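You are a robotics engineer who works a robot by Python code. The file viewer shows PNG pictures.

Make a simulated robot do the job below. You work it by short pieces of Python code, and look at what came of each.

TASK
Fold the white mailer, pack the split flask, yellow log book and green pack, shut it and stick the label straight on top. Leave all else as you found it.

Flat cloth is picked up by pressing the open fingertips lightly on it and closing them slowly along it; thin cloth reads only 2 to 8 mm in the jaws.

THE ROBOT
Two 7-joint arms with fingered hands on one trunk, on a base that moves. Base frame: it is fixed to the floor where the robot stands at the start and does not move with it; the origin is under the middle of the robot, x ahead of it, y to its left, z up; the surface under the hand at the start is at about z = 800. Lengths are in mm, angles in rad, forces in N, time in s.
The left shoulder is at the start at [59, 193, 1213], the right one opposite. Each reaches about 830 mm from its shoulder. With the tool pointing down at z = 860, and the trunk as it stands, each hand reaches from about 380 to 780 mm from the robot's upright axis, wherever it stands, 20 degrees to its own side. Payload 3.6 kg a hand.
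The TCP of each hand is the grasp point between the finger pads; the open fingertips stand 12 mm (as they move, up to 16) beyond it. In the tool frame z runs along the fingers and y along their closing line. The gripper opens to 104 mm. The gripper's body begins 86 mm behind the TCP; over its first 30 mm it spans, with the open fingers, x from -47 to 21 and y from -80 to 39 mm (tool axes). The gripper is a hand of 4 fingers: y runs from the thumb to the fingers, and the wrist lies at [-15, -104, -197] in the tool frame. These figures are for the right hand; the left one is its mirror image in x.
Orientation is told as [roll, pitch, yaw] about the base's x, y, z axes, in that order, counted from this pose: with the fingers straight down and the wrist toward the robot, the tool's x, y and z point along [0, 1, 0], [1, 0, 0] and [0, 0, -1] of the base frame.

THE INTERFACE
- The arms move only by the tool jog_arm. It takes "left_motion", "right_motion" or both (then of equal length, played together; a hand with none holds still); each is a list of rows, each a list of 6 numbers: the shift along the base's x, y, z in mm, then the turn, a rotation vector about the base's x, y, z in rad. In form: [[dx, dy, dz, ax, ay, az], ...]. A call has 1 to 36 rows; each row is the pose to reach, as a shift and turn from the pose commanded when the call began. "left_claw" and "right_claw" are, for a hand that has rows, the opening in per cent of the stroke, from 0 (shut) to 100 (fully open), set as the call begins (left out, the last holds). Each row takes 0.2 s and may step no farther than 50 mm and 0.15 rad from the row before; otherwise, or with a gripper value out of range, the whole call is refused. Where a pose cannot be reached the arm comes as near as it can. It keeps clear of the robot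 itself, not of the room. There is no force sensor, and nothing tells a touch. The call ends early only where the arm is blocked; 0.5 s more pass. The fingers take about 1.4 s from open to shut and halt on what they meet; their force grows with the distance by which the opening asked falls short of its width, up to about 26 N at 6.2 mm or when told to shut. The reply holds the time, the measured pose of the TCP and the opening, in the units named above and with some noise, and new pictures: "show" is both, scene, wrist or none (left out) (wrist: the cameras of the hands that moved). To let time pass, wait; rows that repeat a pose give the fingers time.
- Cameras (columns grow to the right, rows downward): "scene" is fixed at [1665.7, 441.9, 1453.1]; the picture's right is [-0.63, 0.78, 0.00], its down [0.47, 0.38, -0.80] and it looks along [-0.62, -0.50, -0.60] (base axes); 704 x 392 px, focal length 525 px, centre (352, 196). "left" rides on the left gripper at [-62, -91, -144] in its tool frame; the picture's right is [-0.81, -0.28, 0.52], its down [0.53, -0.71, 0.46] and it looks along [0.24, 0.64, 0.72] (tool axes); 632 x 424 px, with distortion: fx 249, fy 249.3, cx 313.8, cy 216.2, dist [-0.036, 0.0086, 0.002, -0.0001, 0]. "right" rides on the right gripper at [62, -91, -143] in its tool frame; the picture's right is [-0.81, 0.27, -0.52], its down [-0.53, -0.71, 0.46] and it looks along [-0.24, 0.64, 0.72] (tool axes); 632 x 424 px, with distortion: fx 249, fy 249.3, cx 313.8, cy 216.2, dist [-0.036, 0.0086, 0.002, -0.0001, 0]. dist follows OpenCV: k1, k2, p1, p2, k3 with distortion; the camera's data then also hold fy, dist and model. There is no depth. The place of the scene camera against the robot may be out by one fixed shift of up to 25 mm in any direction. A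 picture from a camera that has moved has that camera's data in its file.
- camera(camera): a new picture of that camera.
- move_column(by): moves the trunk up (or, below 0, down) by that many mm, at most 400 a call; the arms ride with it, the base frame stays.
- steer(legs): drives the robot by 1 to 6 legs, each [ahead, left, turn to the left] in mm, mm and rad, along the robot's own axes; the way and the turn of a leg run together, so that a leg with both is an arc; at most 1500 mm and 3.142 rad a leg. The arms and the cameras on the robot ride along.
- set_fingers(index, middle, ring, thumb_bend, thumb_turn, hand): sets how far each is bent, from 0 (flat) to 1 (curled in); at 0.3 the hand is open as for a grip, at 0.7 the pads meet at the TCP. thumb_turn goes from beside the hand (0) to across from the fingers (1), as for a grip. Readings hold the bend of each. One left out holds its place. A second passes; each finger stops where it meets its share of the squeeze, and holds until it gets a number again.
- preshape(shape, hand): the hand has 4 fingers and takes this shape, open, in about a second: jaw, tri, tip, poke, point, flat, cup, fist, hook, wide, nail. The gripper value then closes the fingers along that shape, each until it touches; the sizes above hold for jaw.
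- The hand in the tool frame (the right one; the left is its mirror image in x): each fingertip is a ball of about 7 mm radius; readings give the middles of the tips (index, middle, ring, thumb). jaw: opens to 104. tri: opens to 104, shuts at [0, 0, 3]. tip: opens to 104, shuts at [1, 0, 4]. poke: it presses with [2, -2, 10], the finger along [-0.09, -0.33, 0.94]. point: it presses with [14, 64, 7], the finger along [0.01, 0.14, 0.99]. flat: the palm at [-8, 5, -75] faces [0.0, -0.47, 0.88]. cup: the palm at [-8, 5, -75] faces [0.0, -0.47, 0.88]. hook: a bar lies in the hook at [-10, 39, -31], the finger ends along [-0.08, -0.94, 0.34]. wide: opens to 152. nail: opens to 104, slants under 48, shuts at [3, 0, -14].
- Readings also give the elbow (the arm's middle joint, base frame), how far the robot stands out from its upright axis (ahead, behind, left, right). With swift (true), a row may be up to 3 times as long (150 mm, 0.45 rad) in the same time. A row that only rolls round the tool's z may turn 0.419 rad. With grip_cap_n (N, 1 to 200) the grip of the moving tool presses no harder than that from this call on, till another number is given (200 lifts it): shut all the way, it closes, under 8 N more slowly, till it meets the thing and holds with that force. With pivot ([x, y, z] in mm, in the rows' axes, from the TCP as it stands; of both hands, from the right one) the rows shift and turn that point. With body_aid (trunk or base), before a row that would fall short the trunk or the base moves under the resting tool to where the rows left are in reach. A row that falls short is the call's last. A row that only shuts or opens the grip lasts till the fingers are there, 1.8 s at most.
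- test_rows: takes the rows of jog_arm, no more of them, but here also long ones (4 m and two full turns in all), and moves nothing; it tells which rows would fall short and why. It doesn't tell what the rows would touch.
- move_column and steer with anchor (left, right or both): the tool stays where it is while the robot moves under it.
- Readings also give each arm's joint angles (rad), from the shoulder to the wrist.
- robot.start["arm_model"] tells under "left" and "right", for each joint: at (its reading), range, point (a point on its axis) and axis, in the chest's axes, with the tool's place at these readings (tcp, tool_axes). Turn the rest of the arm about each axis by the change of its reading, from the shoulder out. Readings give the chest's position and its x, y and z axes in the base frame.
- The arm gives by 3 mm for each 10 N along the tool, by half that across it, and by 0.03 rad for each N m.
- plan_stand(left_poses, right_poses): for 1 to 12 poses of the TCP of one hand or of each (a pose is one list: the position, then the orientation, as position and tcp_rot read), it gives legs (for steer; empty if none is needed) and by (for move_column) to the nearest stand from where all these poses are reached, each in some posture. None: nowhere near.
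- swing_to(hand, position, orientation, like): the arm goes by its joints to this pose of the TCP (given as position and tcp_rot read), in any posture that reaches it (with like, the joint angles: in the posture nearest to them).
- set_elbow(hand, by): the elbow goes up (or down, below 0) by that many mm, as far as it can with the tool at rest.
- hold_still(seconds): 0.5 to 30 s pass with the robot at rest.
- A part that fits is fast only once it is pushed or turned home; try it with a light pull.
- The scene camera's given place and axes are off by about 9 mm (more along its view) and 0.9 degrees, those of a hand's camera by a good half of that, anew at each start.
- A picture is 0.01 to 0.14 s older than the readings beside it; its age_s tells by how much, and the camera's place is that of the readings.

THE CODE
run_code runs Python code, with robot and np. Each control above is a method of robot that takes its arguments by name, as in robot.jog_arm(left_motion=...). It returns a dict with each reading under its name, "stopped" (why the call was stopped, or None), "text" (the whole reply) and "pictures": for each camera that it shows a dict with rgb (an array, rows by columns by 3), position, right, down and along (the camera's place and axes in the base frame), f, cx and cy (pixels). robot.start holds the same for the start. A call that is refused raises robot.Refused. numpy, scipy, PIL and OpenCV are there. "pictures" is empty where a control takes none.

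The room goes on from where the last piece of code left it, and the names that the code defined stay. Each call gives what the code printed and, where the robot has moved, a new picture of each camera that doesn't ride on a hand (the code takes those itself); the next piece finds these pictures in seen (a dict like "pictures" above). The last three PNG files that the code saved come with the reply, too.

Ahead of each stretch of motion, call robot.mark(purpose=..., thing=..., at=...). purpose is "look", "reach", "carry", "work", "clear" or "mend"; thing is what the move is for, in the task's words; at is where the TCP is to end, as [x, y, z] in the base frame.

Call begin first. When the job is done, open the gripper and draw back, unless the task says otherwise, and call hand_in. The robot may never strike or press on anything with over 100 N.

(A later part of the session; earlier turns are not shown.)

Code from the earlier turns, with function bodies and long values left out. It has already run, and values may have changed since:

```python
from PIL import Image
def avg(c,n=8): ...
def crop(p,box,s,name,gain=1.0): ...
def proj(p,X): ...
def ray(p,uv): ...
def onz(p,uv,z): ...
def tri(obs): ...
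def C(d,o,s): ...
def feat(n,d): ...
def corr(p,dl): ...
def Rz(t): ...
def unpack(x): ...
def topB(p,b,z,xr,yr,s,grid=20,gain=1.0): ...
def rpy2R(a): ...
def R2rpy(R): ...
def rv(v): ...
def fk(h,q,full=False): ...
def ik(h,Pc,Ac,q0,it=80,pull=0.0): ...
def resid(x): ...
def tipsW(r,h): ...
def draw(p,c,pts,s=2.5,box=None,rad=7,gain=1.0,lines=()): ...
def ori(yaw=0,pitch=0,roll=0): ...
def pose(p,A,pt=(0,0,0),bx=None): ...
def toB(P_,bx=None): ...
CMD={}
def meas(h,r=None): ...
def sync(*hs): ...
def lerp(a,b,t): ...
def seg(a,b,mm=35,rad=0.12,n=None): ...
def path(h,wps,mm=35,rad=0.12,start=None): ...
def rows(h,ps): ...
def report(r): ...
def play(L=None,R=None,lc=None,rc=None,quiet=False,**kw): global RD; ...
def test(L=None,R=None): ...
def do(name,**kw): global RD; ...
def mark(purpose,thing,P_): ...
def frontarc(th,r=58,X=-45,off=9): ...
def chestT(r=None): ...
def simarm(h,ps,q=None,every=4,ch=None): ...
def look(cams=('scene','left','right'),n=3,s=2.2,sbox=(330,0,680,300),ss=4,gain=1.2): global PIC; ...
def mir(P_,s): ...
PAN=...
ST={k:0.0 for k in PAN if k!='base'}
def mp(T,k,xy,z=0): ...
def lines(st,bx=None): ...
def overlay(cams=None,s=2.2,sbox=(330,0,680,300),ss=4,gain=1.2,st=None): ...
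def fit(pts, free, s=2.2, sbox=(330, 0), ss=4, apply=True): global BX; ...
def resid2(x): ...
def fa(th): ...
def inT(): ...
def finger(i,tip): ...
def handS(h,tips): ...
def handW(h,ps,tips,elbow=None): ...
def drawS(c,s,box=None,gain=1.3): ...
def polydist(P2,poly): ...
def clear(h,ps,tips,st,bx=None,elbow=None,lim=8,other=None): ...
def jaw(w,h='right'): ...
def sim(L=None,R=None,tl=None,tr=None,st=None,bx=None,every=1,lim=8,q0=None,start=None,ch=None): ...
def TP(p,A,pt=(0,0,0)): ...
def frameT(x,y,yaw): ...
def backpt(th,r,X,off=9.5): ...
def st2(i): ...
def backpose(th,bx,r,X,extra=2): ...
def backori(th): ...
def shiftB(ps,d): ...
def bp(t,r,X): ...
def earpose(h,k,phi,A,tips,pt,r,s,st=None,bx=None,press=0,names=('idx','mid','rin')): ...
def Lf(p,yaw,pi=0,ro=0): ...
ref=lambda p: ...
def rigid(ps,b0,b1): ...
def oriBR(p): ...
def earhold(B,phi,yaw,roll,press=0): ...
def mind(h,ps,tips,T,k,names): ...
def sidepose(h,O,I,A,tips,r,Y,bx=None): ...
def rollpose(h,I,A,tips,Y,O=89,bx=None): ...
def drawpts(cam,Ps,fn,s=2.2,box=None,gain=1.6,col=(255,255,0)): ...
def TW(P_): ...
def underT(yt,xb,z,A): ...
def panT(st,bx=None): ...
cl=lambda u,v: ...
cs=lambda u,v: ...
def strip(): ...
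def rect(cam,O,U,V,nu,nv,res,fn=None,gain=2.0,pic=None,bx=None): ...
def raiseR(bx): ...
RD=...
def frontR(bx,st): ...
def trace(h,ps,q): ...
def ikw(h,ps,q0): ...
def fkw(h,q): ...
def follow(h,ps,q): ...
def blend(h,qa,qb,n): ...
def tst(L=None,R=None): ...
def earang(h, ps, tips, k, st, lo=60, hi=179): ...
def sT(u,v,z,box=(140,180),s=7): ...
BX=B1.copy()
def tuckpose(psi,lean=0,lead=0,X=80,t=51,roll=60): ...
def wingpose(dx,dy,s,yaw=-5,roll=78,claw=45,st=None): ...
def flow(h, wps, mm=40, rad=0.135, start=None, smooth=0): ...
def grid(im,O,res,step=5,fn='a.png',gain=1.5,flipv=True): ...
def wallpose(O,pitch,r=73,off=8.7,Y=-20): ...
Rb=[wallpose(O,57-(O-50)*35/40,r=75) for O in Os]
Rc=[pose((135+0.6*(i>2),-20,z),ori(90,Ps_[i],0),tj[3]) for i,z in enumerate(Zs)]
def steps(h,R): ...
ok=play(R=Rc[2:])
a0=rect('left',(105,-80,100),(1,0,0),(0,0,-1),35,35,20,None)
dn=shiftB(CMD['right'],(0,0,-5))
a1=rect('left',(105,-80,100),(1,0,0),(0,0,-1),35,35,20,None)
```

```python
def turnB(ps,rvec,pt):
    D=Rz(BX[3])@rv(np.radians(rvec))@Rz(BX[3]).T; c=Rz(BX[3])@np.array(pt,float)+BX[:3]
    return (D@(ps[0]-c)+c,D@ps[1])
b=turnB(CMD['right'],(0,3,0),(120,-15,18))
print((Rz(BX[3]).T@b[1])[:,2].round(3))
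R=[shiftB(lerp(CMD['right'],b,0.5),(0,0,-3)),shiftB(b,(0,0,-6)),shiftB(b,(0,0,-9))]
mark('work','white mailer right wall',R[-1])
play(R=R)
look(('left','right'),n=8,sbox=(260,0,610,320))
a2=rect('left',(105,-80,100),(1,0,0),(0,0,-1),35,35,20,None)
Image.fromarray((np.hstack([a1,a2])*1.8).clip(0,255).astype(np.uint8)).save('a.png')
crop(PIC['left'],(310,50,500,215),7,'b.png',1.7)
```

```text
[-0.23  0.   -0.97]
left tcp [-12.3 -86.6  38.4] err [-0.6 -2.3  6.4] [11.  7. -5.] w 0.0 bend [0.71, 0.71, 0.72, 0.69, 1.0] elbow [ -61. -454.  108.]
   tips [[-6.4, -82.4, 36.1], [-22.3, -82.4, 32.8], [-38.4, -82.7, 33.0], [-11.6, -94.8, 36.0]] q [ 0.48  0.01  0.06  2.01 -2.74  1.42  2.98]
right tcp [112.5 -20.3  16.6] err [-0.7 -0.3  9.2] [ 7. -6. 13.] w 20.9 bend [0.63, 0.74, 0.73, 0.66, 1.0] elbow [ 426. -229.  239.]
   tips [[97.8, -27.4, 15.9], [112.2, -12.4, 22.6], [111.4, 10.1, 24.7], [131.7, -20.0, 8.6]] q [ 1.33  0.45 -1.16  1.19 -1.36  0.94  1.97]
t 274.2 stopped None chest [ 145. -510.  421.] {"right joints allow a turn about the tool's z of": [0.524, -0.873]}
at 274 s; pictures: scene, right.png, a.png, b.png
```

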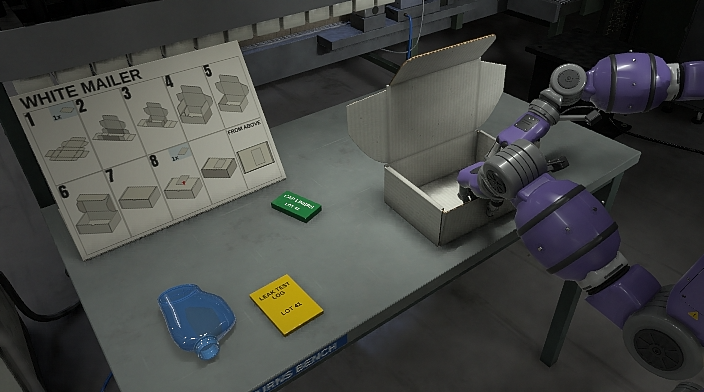

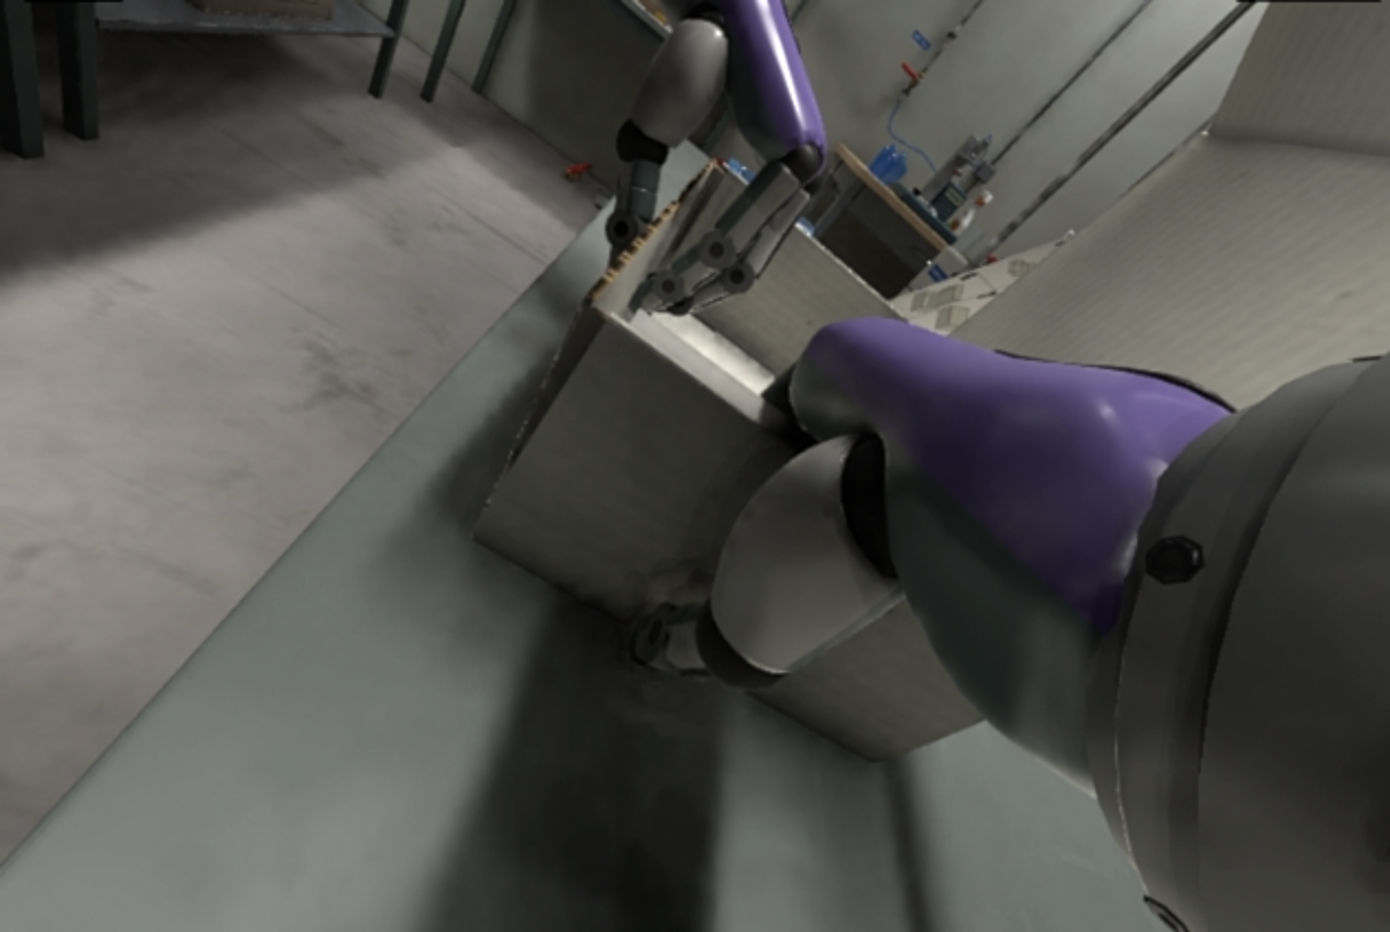

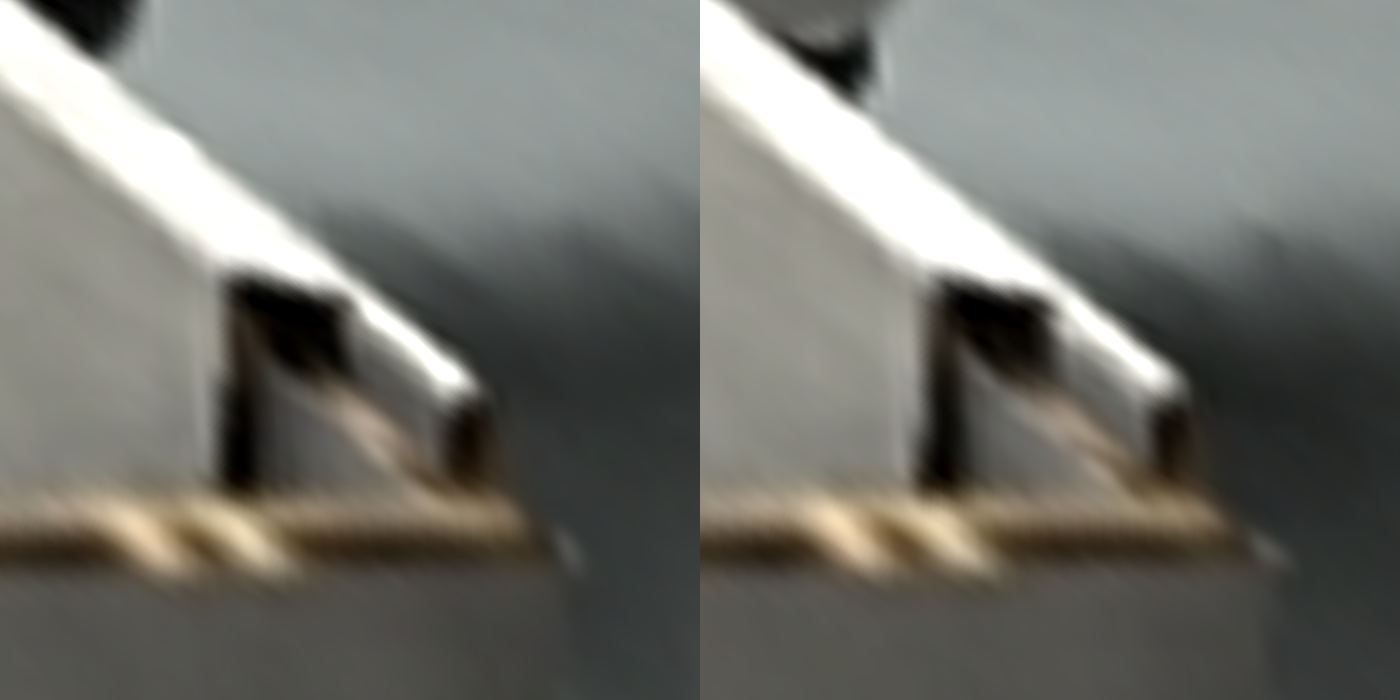

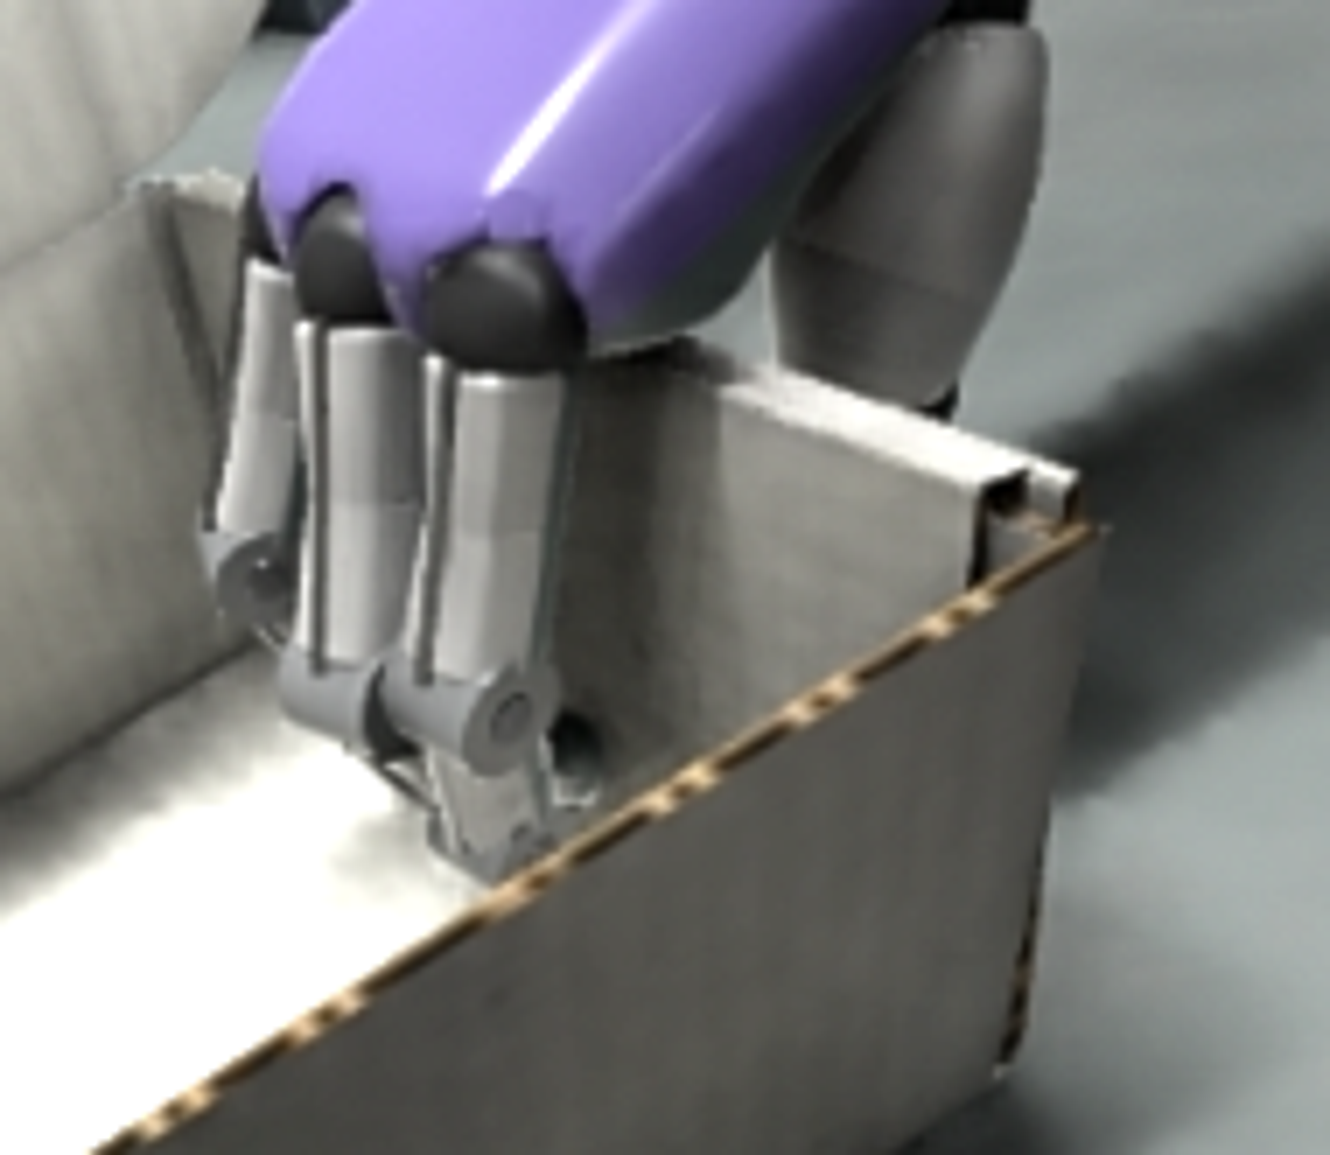

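```python
up=shiftB(CMD['right'],(0,0,10))
mark('clear','white mailer right wall',up)
A=ori(88,6,0); tm=jaw(41)[:2].mean(0)
R=[up,shiftB(up,(1,0,3)),shiftB(up,(2,0,10))]
R+=flow('right',[pose((95,-10,80),ori(88,9,0),tm),pose((104,-8,104),A,tm)+(25,)],start=R[-1],mm=35)
print(tst(R=R)); sim(R=R,tr=jaw(41),lim=5)
play(R=R,rc=40)
look(('left','right'),n=8,sbox=(260,0,610,320))
a3=rect('left',(105,-80,100),(1,0,0),(0,0,-1),35,35,20,None)
Image.fromarray((np.hstack([a2,a3])*1.8).clip(0,255).astype(np.uint8)).save('a.png')
crop(PIC['left'],(310,50,500,215),7,'b.png',1.5)
grid(rect('left',(95,95,2.4),(1,0,0),(0,-1,0),40,100,9),(95,95),9,fn='c.png',gain=1.6);
```

```text
every row is in reach
0  R q4=1.2 q6=0.9 {base: th6:5i, Or: th5:5o, Ir: palm:2o, table: th6:-5}
1  R q4=1.2 q6=0.9 {Ir: palm:4o, table: th6:-2}
2  R q4=1.2 q6=0.9 {}
3  R q4=1.3 q6=1.0 {}
4  R q4=1.4 q6=1.0 {}
5  R q4=1.4 q6=1.0 {}
left tcp [-12.3 -86.4  38.2] err [-0.5 -2.   6.2] [ 8.  5. -6.] w 0.0 bend [0.71, 0.72, 0.72, 0.69, 1.0] elbow [ -63. -457.  104.]
   tips [[-6.8, -83.1, 36.6], [-22.2, -82.1, 32.5], [-38.4, -82.5, 32.8], [-11.6, -94.6, 35.8]] q [ 0.48  0.01  0.06  2.01 -2.74  1.42  2.98]
right tcp [133.6 -15.7 108.4] err [ 1.7 -4.2  0.9] [-3. -2. -0.] w 41.7 bend [0.54, 0.54, 0.54, 0.52, 1.0] elbow [ 457. -213.  294.]
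   tips [[105.2, -20.6, 107.1], [105.7, -3.6, 107.7], [107.3, 12.6, 111.5], [162.5, -17.2, 102.3]] q [ 1.52  0.55 -1.21  1.42 -1.46  1.04  2.33]
t 275.9 stopped None chest [ 144. -508.  422.] {"right joints allow a turn about the tool's z of": [0.349, -1.396]}
at 276 s; pictures: scene, a.png, b.png, c.png
```

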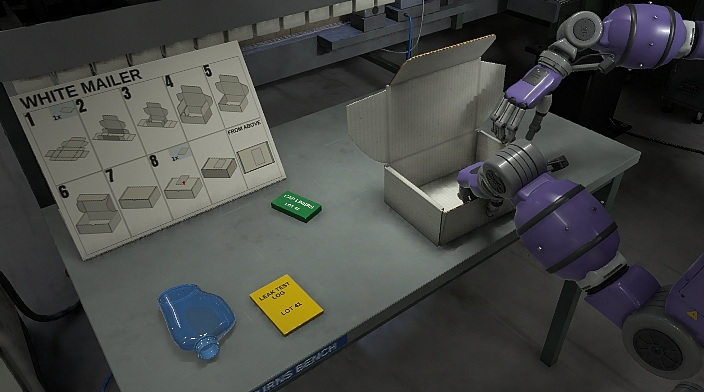

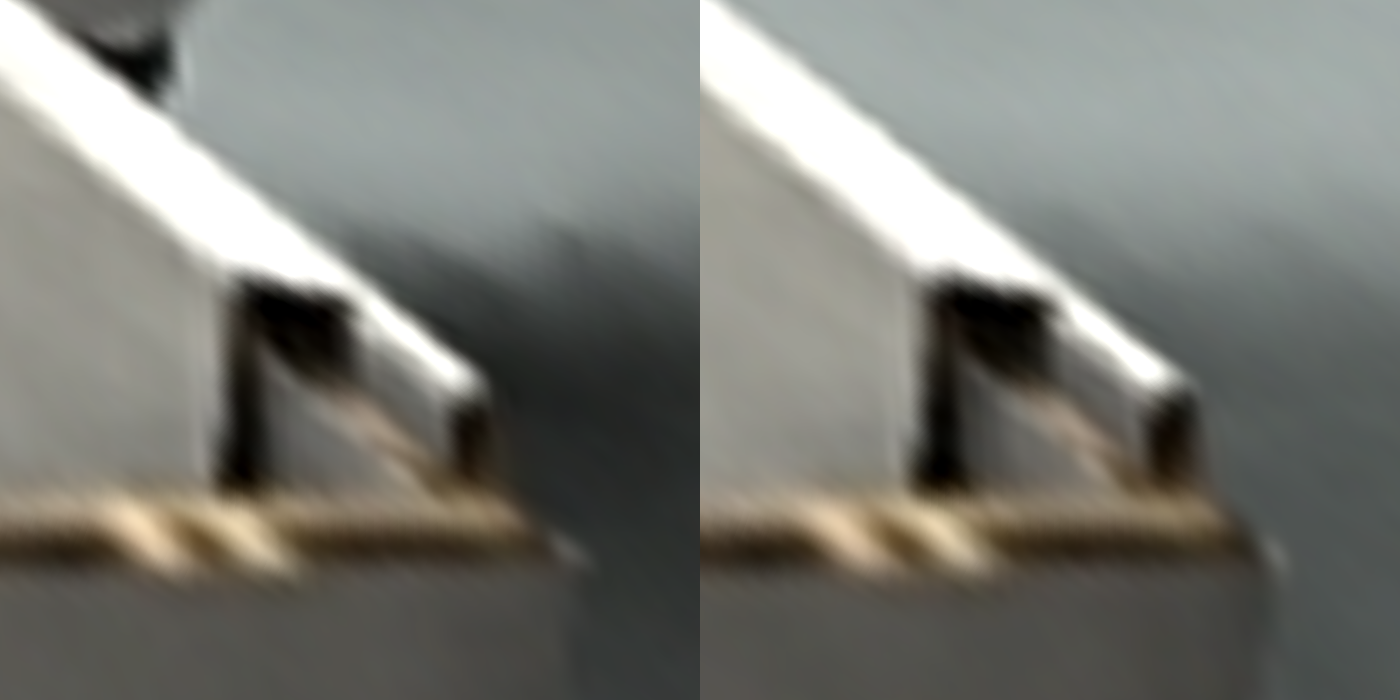

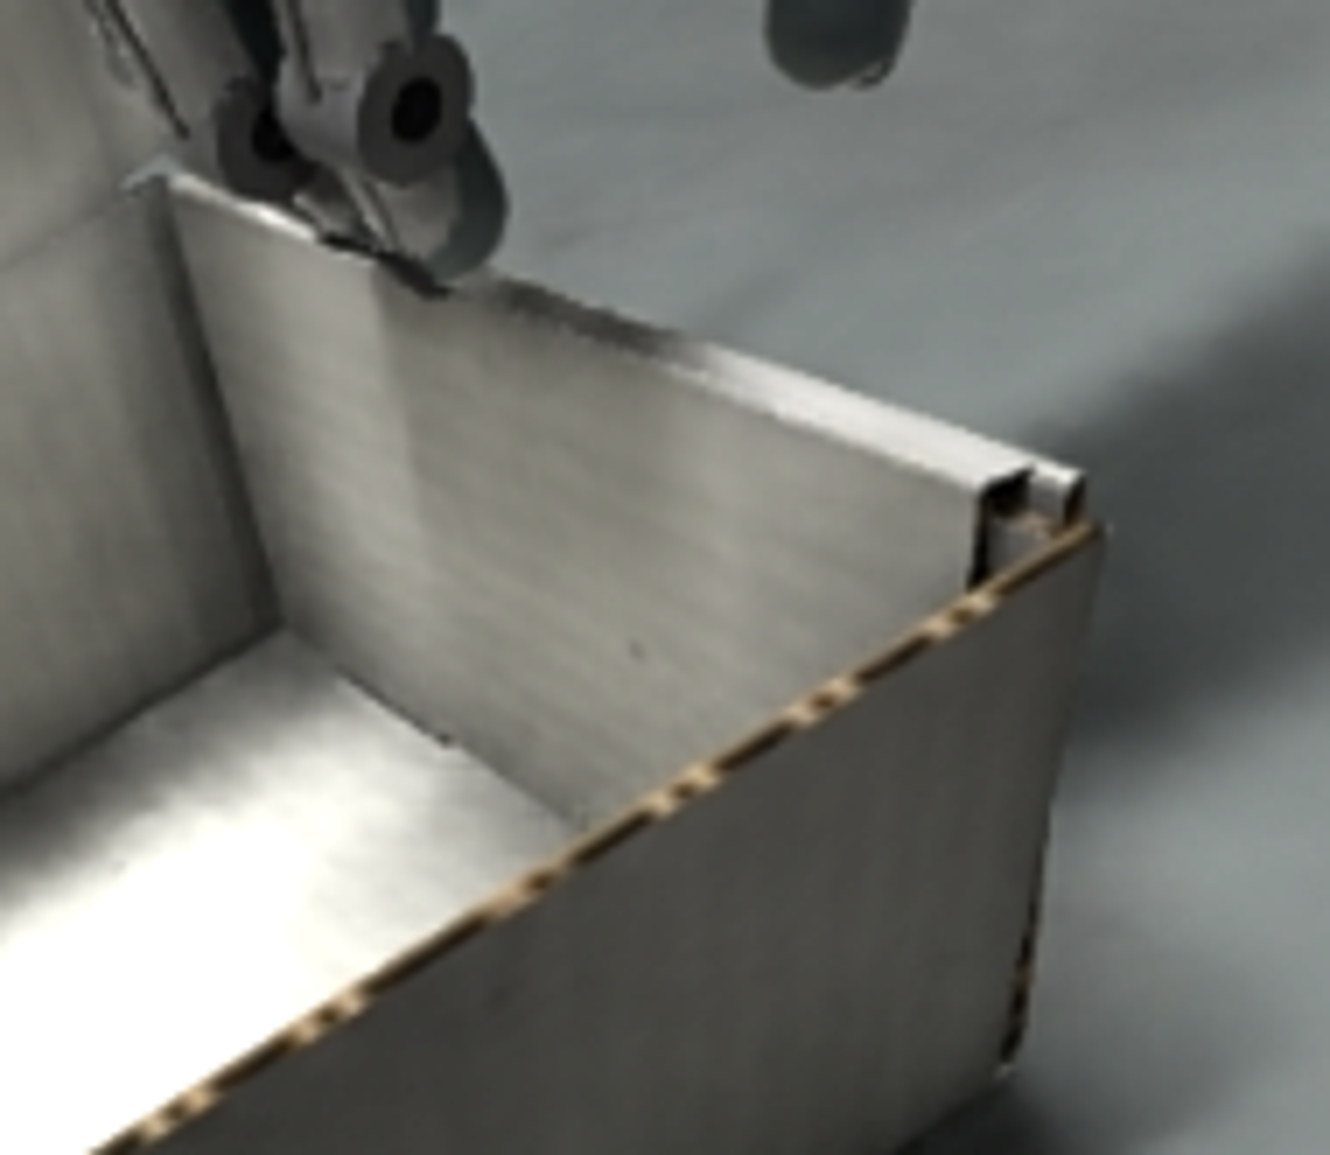

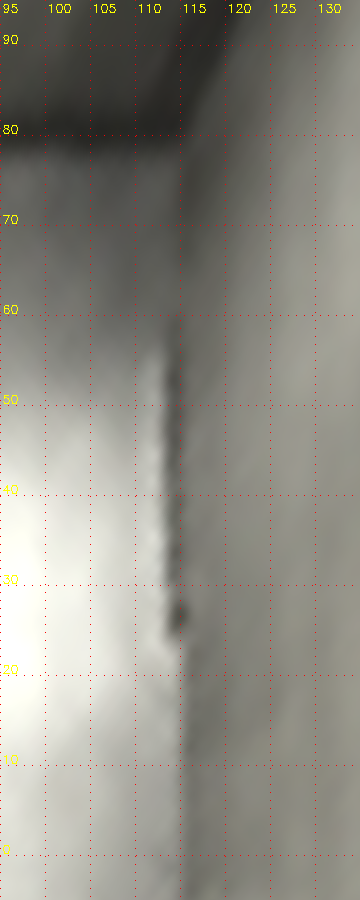

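```python
BX[:3]+=Rz(BX[3])@np.array([-3.0,-1.5,0])
A=ori(88,5,0); tm=np.array(RD['right_fingertips'])[:2].mean(0)
p2=pose((124,-1,101),A,tm); p3=pose((124,-1,93),A,tm); p4=pose((125,-1,83),A,tm)
R=path('right',[p2,p3,p4+(5,)])
mark('work','white mailer right wall',p4)
play(R=R)
look(('left','right'),n=8,sbox=(260,0,610,320))
a4=rect('left',(108,-78.5,100),(1,0,0),(0,0,-1),35,35,20,None)
Image.fromarray((np.hstack([a3,a4])*1.8).clip(0,255).astype(np.uint8)).save('a.png')
crop(PIC['left'],(310,50,500,215),7,'b.png',1.5)
```

```text
left tcp [ -9.4 -85.1  38.3] err [-0.6 -2.2  6.3] [10.  5. -6.] w 0.0 bend [0.71, 0.71, 0.72, 0.69, 1.0] elbow [ -58. -452.  102.]
   tips [[-3.9, -81.7, 36.7], [-19.3, -80.8, 32.6], [-35.5, -81.1, 32.9], [-8.6, -93.2, 35.9]] q [ 0.48  0.01  0.06  2.01 -2.74  1.42  2.98]
right tcp [151.5  -6.9  94.3] err [-1.7 -2.3  9.9] [ 3. 24.  1.] w 42.8 bend [0.55, 0.54, 0.54, 0.52, 1.0] elbow [ 463. -214.  292.]
   tips [[122.8, -11.3, 94.9], [123.5, 5.1, 93.9], [125.1, 21.4, 97.8], [180.3, -8.4, 88.0]] q [ 1.49  0.57 -1.19  1.37 -1.43  1.04  2.24]
t 277.4 stopped None chest [ 148. -508.  421.] {"right joints allow a turn about the tool's z of": [0.524, -1.222]}
at 277 s; pictures: scene, right.png, a.png, b.png
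```

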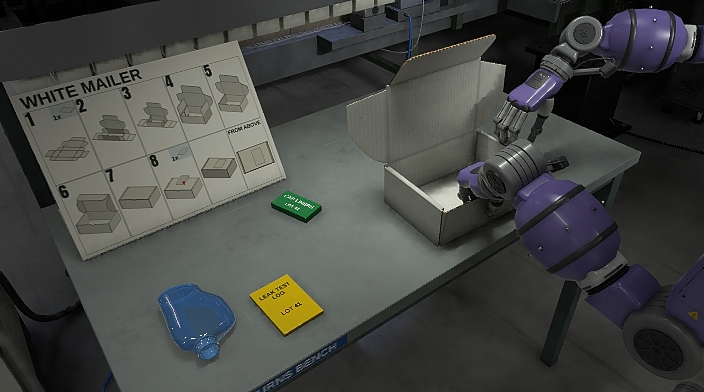

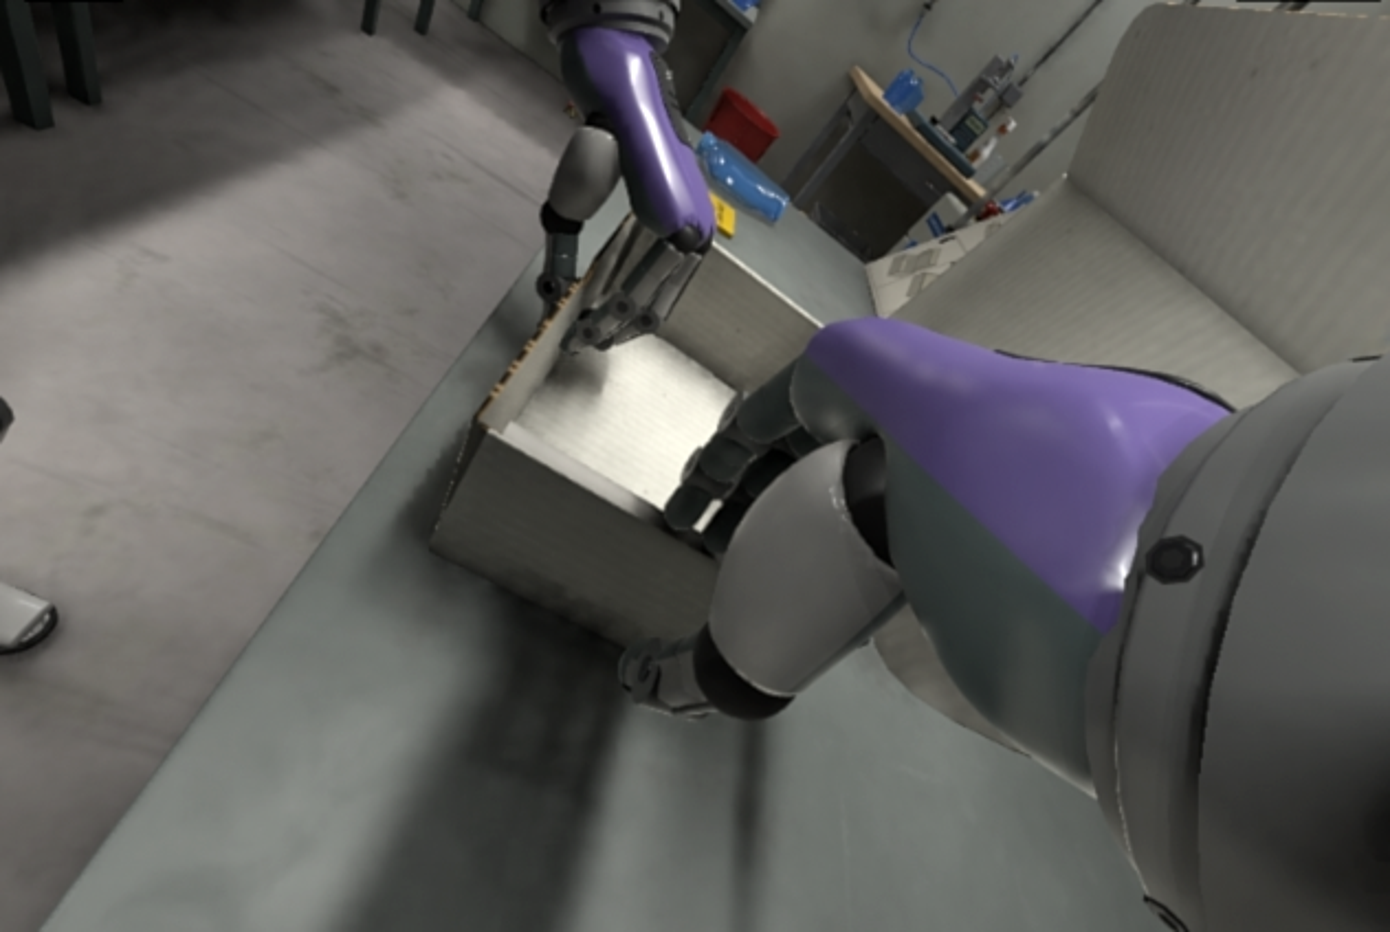

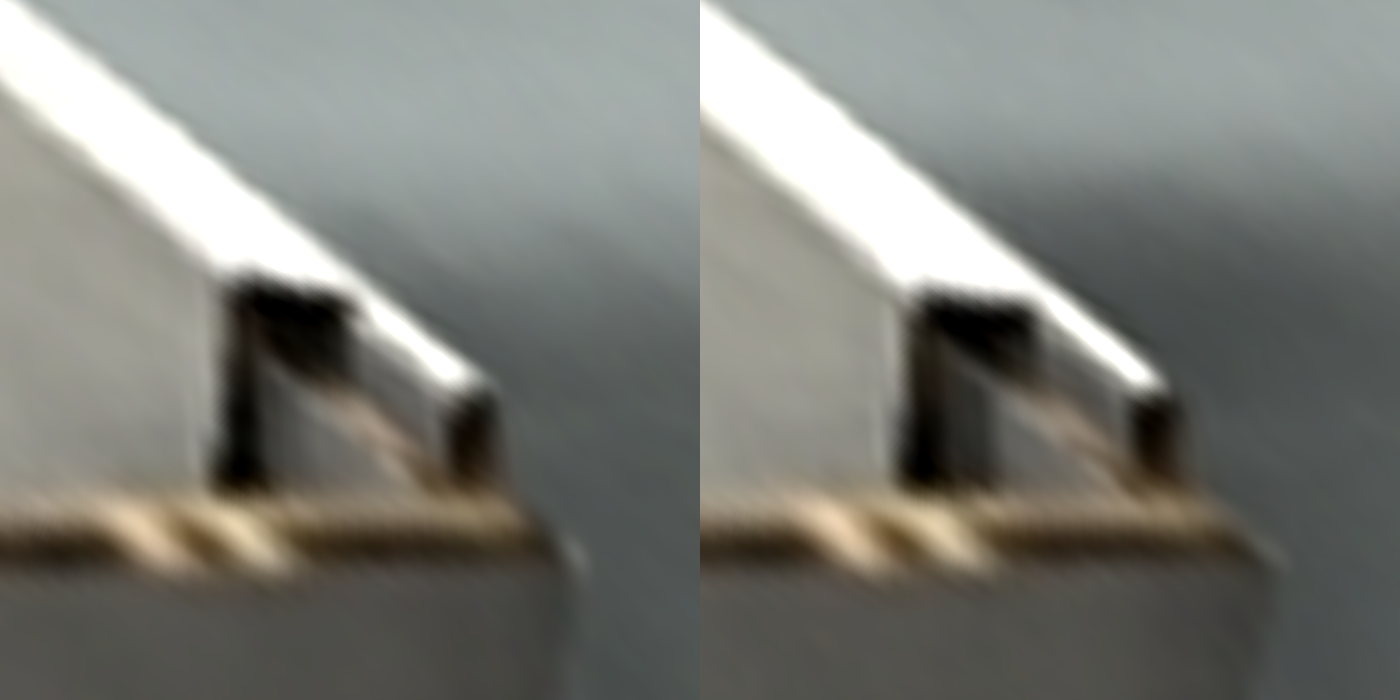

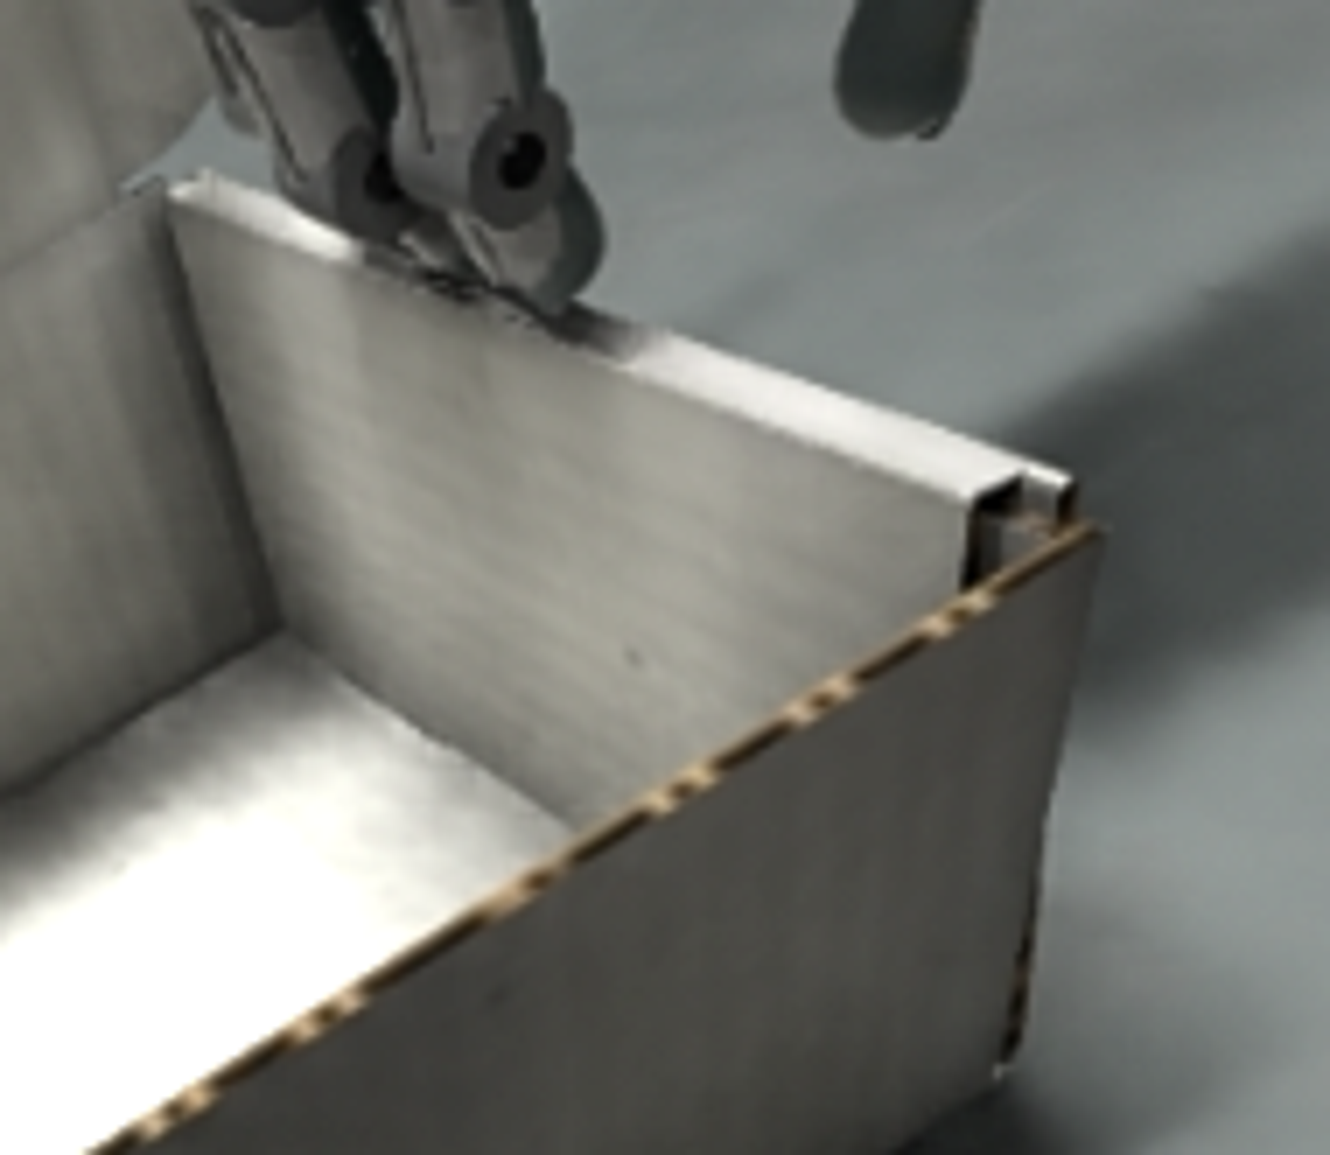

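```python
FL_R2=PIC['right']
look(n=4,sbox=(260,0,610,320)); overlay(sbox=(260,0,610,320))
```

```text
at 277 s; pictures: scene.png, left.png, right.png
```

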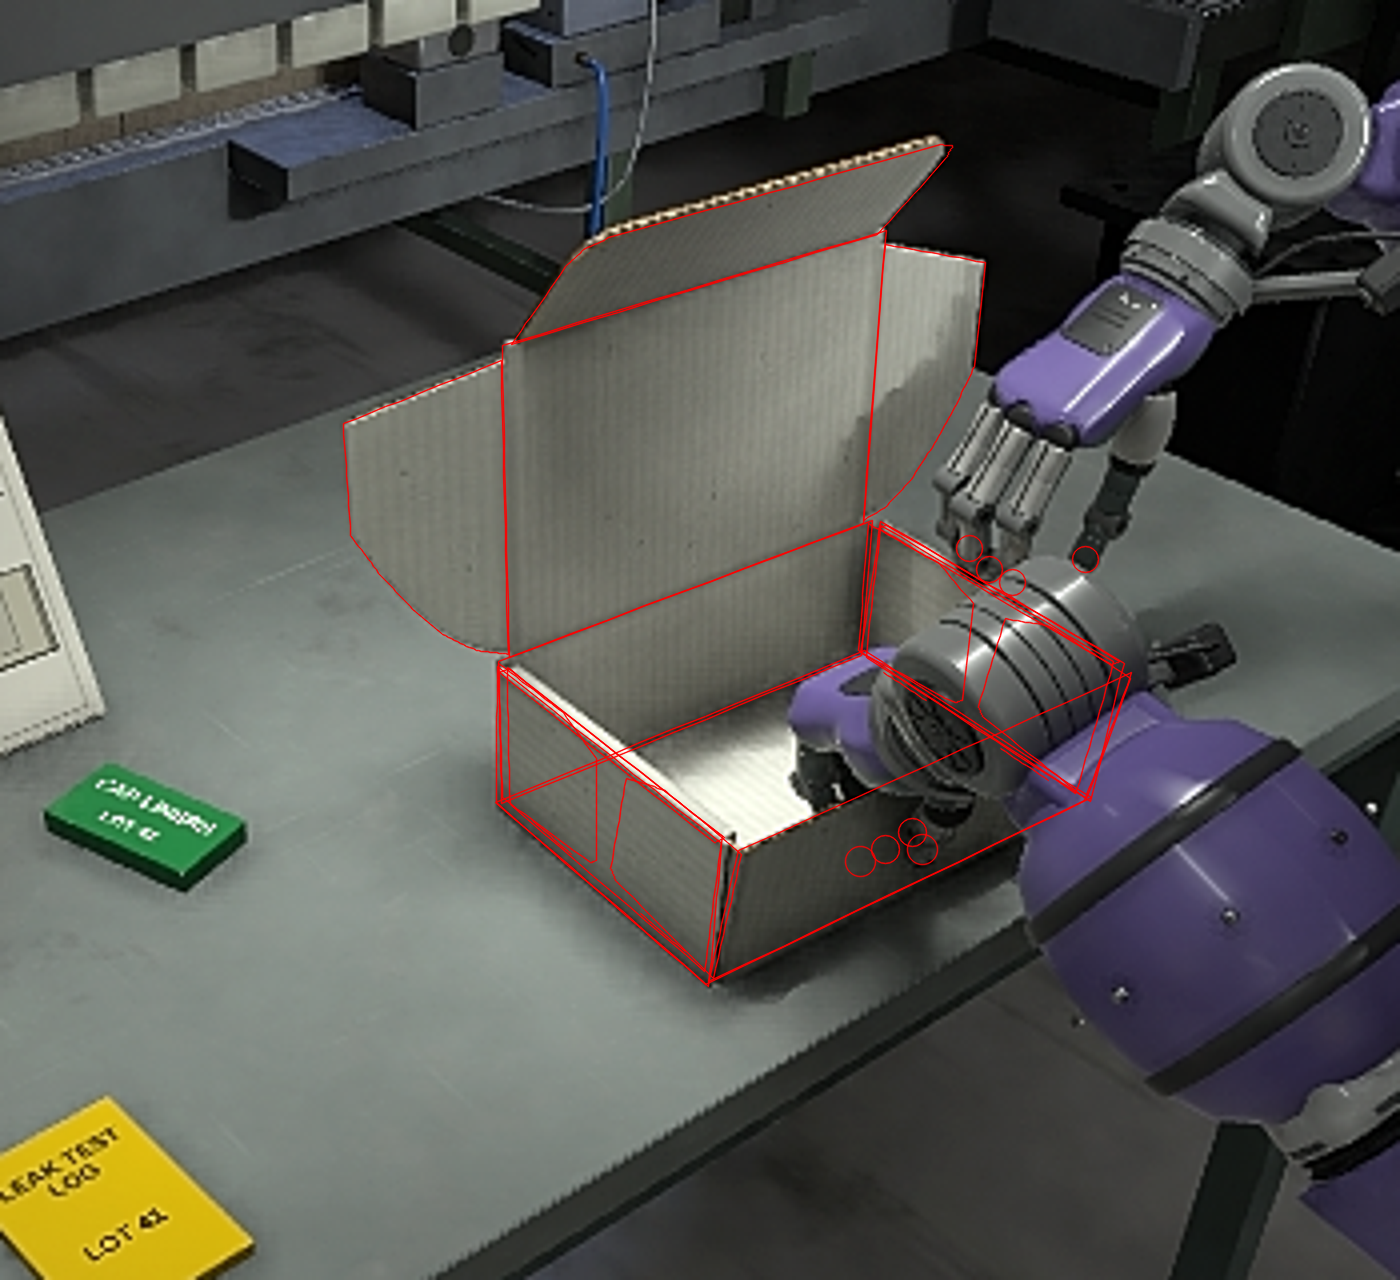

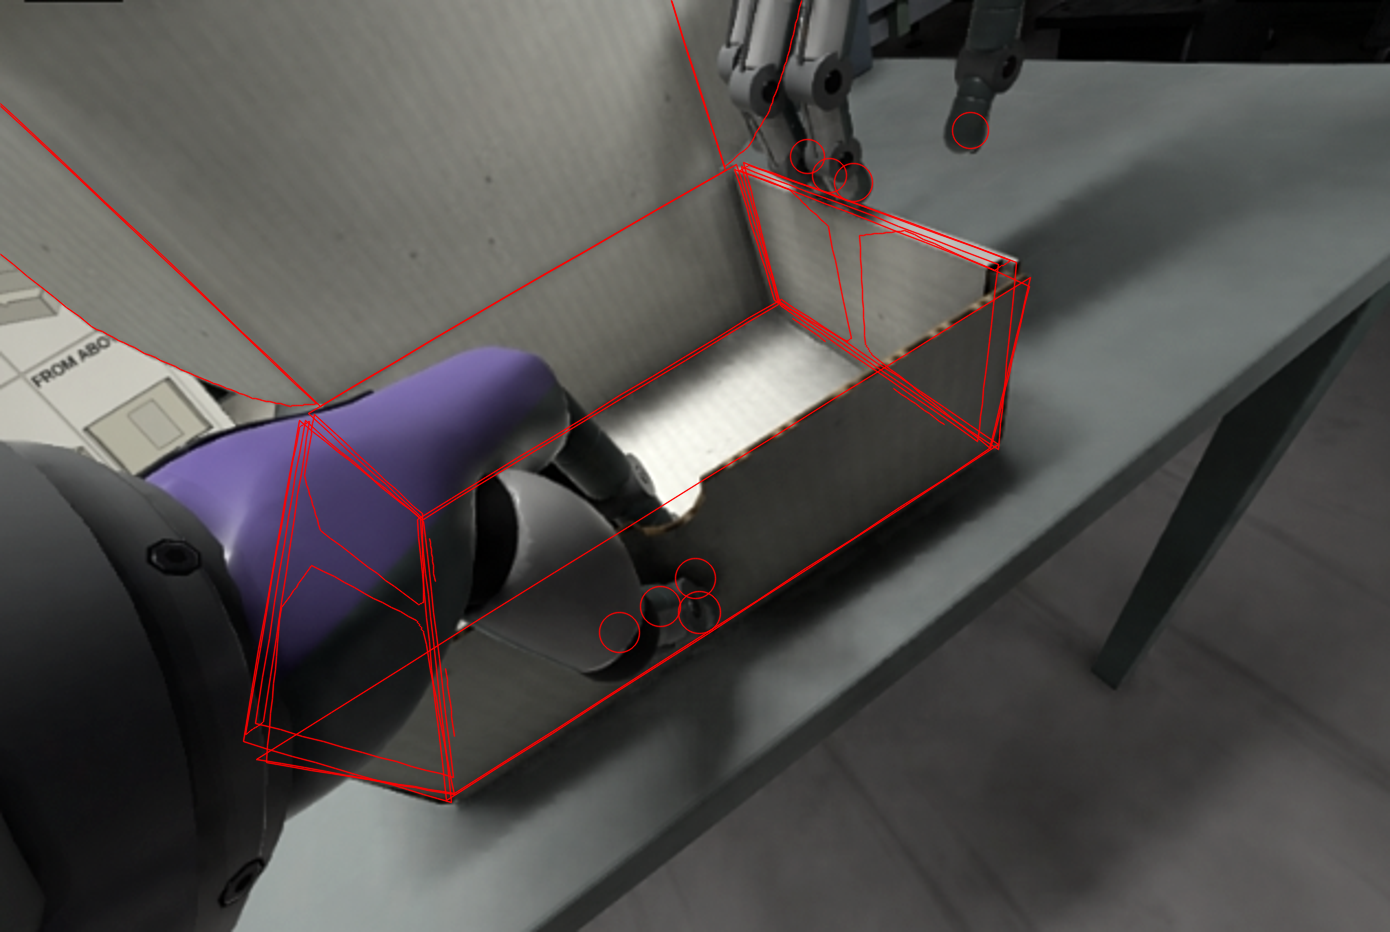

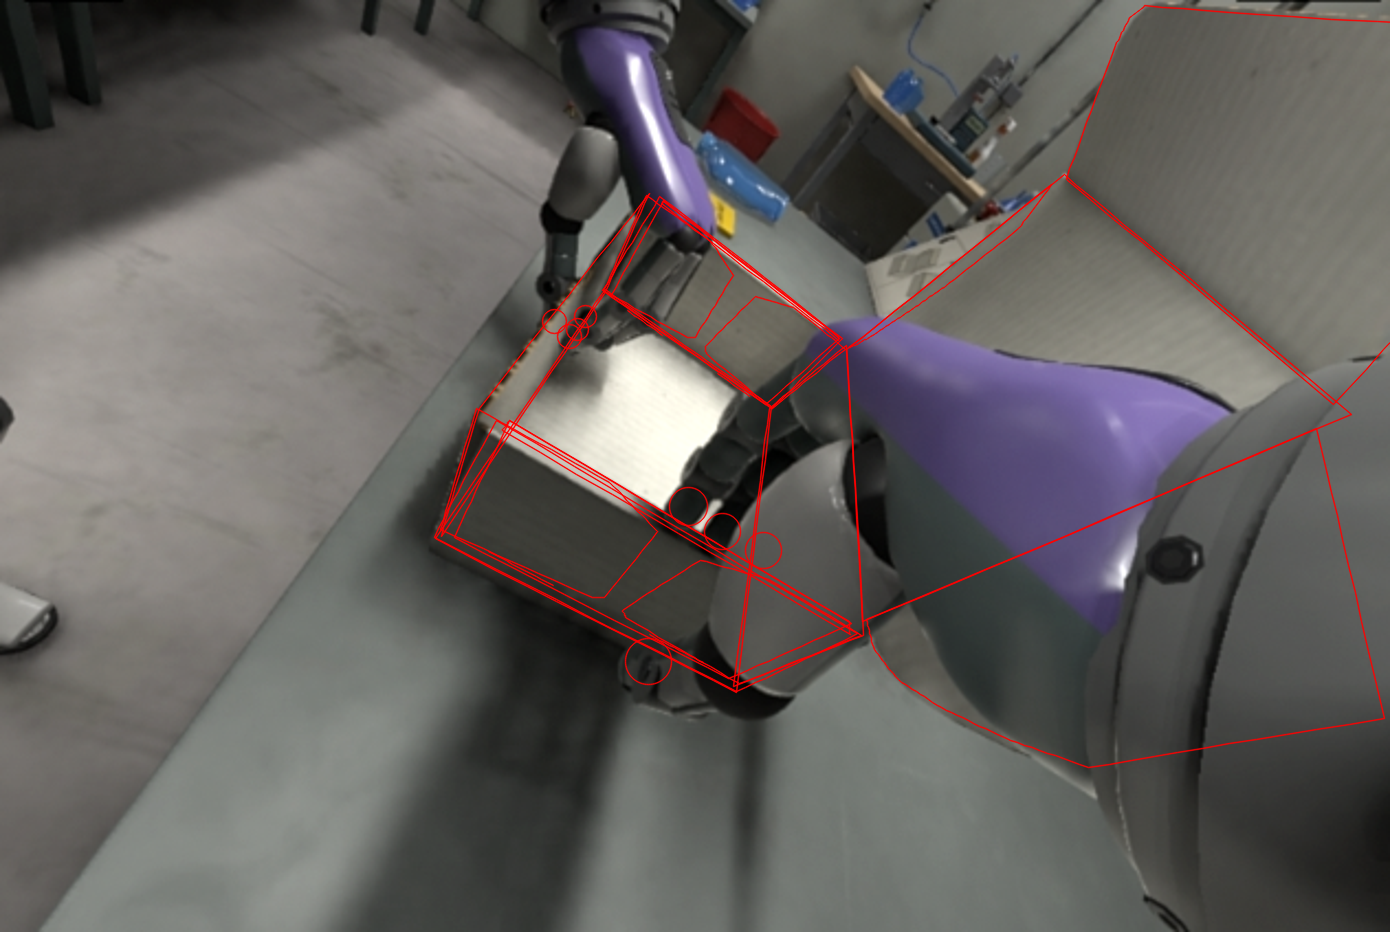

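```python
CL=45; tw=jaw(CL*1.04)
def wingpose(dx,dy,s,yaw=-5,roll=78,h='right',tips=None,st=None):
    sx=1 if h=='right' else -1; tips=tw if tips is None else tips; st=st or ST
    T=panT(st); p=toB(mp(T,'L',(sx*(116.5+dx),165+s),-1.2-dy))
    return pose(p,rv([np.radians(st['B']-90+st['L']),0,0])@ori(sx*yaw,0,sx*roll),tips[3])
def wingang(h,ps,tips,a0,st=None):
    st=st or ST; k='W'+h[0]; Pw,R_,N=handW(h,ps,tips); sel=[i for i,n in enumerate(N) if n[:2]=='th']
    for a in np.arange(a0,181,0.5):
        T=panT({**st,k:a}); l=(Pw[sel]-T[k][1])@T[k][0]; pd=polydist(l[:,:2],PAN[k][3])
        d=np.where(l[:,2]+1.2>0,np.where(pd<1,-1,99),np.hypot(pd,l[:,2]+1.2)-R_[sel]-1.2)
        if d.min()>=0: i=d.argmin(); return a,N[sel[i]],round(abs(l[i,0])-116.5),round(l[i,1]-165),round(d.min())
    return 180,None
WS=[(58,26,56,-12),(51,12,54,-12),(48,-5,54,-10),(45,-20,57,-9),(38,-34,62,-8),(26,-46,70,-6),(10,-52,78,-4),(-6,-54,84,-2),(-21,-54,88,0),(-35,-53,90,0)]
W=[wingpose(*w) for w in WS]
lift=shiftB(CMD['right'],(4,0,22)); w0=wingpose(100,14,60,-14)
Am=lerp(lift,w0,0.5)[1]
Ra=flow('right',[lift+(22,),(pose((215,45,135),np.eye(3))[0],Am),wingpose(104,-15,58,-14,72),wingpose(96,22,57,-13),W[0]+(25,)],mm=42,rad=0.14)
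print(len(Ra),tst(R=Ra+W),steps('right',Ra+W))
q=sim(R=Ra,tr=tw,lim=12)
a=0;An=[]
for p in W:
    r=wingang('right',p,tw,a); a=r[0]; An.append(a); print(r,toB(p[0]).round(0))
q=sim(R=W,tr=tw,st=lambda i:{**ST,'Wr':An[i]},q0=q,lim=8); print(q['right'].round(2))
```

```text
19 every row is in reach [25.94  0.13]
0  R q4=1.4 q6=1.1 {Or: idx6:8i, Ir: idx6:9i}
1  R q4=1.4 q6=1.1 {}
2  R q4=1.3 q6=1.0 {}
3  R q4=1.3 q6=1.0 {}
4  R q4=1.3 q6=1.0 {}
5  R q4=1.3 q6=0.9 {Wr: ring2:2i}
6  R q4=1.2 q6=0.9 {Wr: ring2:-0i}
7  R q4=1.2 q6=0.9 {Wr: mid3:2i}
8  R q4=1.3 q6=0.8 {Wr: mid4:7i}
9  R q4=1.3 q6=0.7 {Wr: idx4:8i}
10  R q4=1.3 q6=0.6 {Wr: idx6:8i}
11  R q4=1.3 q6=0.6 {}
12  R q4=1.3 q6=0.4 {}
13  R q4=1.4 q6=0.3 {}
14  R q4=1.4 q6=0.2 {}
15  R q4=1.4 q6=0.0 {}
16  R q4=1.3 q6=0.1 {}
17  R q4=1.1 q6=0.2 {}
18  R q4=1.1 q6=0.2 {Wr: th4:8o}
(np.float64(0.0), 'th4', 75, 62, 6) [186. 148. 137.]
(np.float64(7.5), 'th4', 67, 60, 0) [179. 134. 136.]
(np.float64(22.0), 'th4', 65, 60, 0) [175. 118. 137.]
(np.float64(36.0), 'th6', 45, 56, 0) [172. 103. 141.]
(np.float64(54.5), 'th6', 47, 61, 0) [164.  90. 147.]
(np.float64(73.5), 'th6', 50, 69, 0) [151.  79. 156.]
(np.float64(92.0), 'th6', 52, 77, 0) [134.  74. 165.]
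(np.float64(109.0), 'th6', 54, 83, 0) [117.  72. 171.]
(np.float64(122.5), 'th6', 59, 87, 0) [101.  73. 175.]
(np.float64(133.5), 'th6', 65, 89, 0) [ 87.  74. 177.]
0  R q4=1.1 q6=0.2 {Wr: th4:7o}
1  R q4=1.2 q6=0.1 {Wr: th4:1o}
2  R q4=1.3 q6=0.1 {Wr: th4:1o}
3  R q4=1.3 q6=0.1 {Wr: th6:1o}
4  R q4=1.4 q6=0.0 {Wr: th6:1o}
5  R q4=1.5 q6=0.0 {Wr: th6:1o}
6  R q4=1.5 q6=0.0 {L: idx6:7o, Wr: th6:0o}
7  R q4=1.5 q6=0.0 {L: mid6:-1o, Wr: mid6:-1i}
8  R q4=1.4 q6=0.1 {L: idx6:-0o, Wr: th6:1o}
9  R q4=1.4 q6=0.0 {L: idx6:0o, Wr: th6:1o}
[ 1.48  0.62 -1.43  1.42 -0.29  0.05  2.97]
at 277 s; pictures: scene
```

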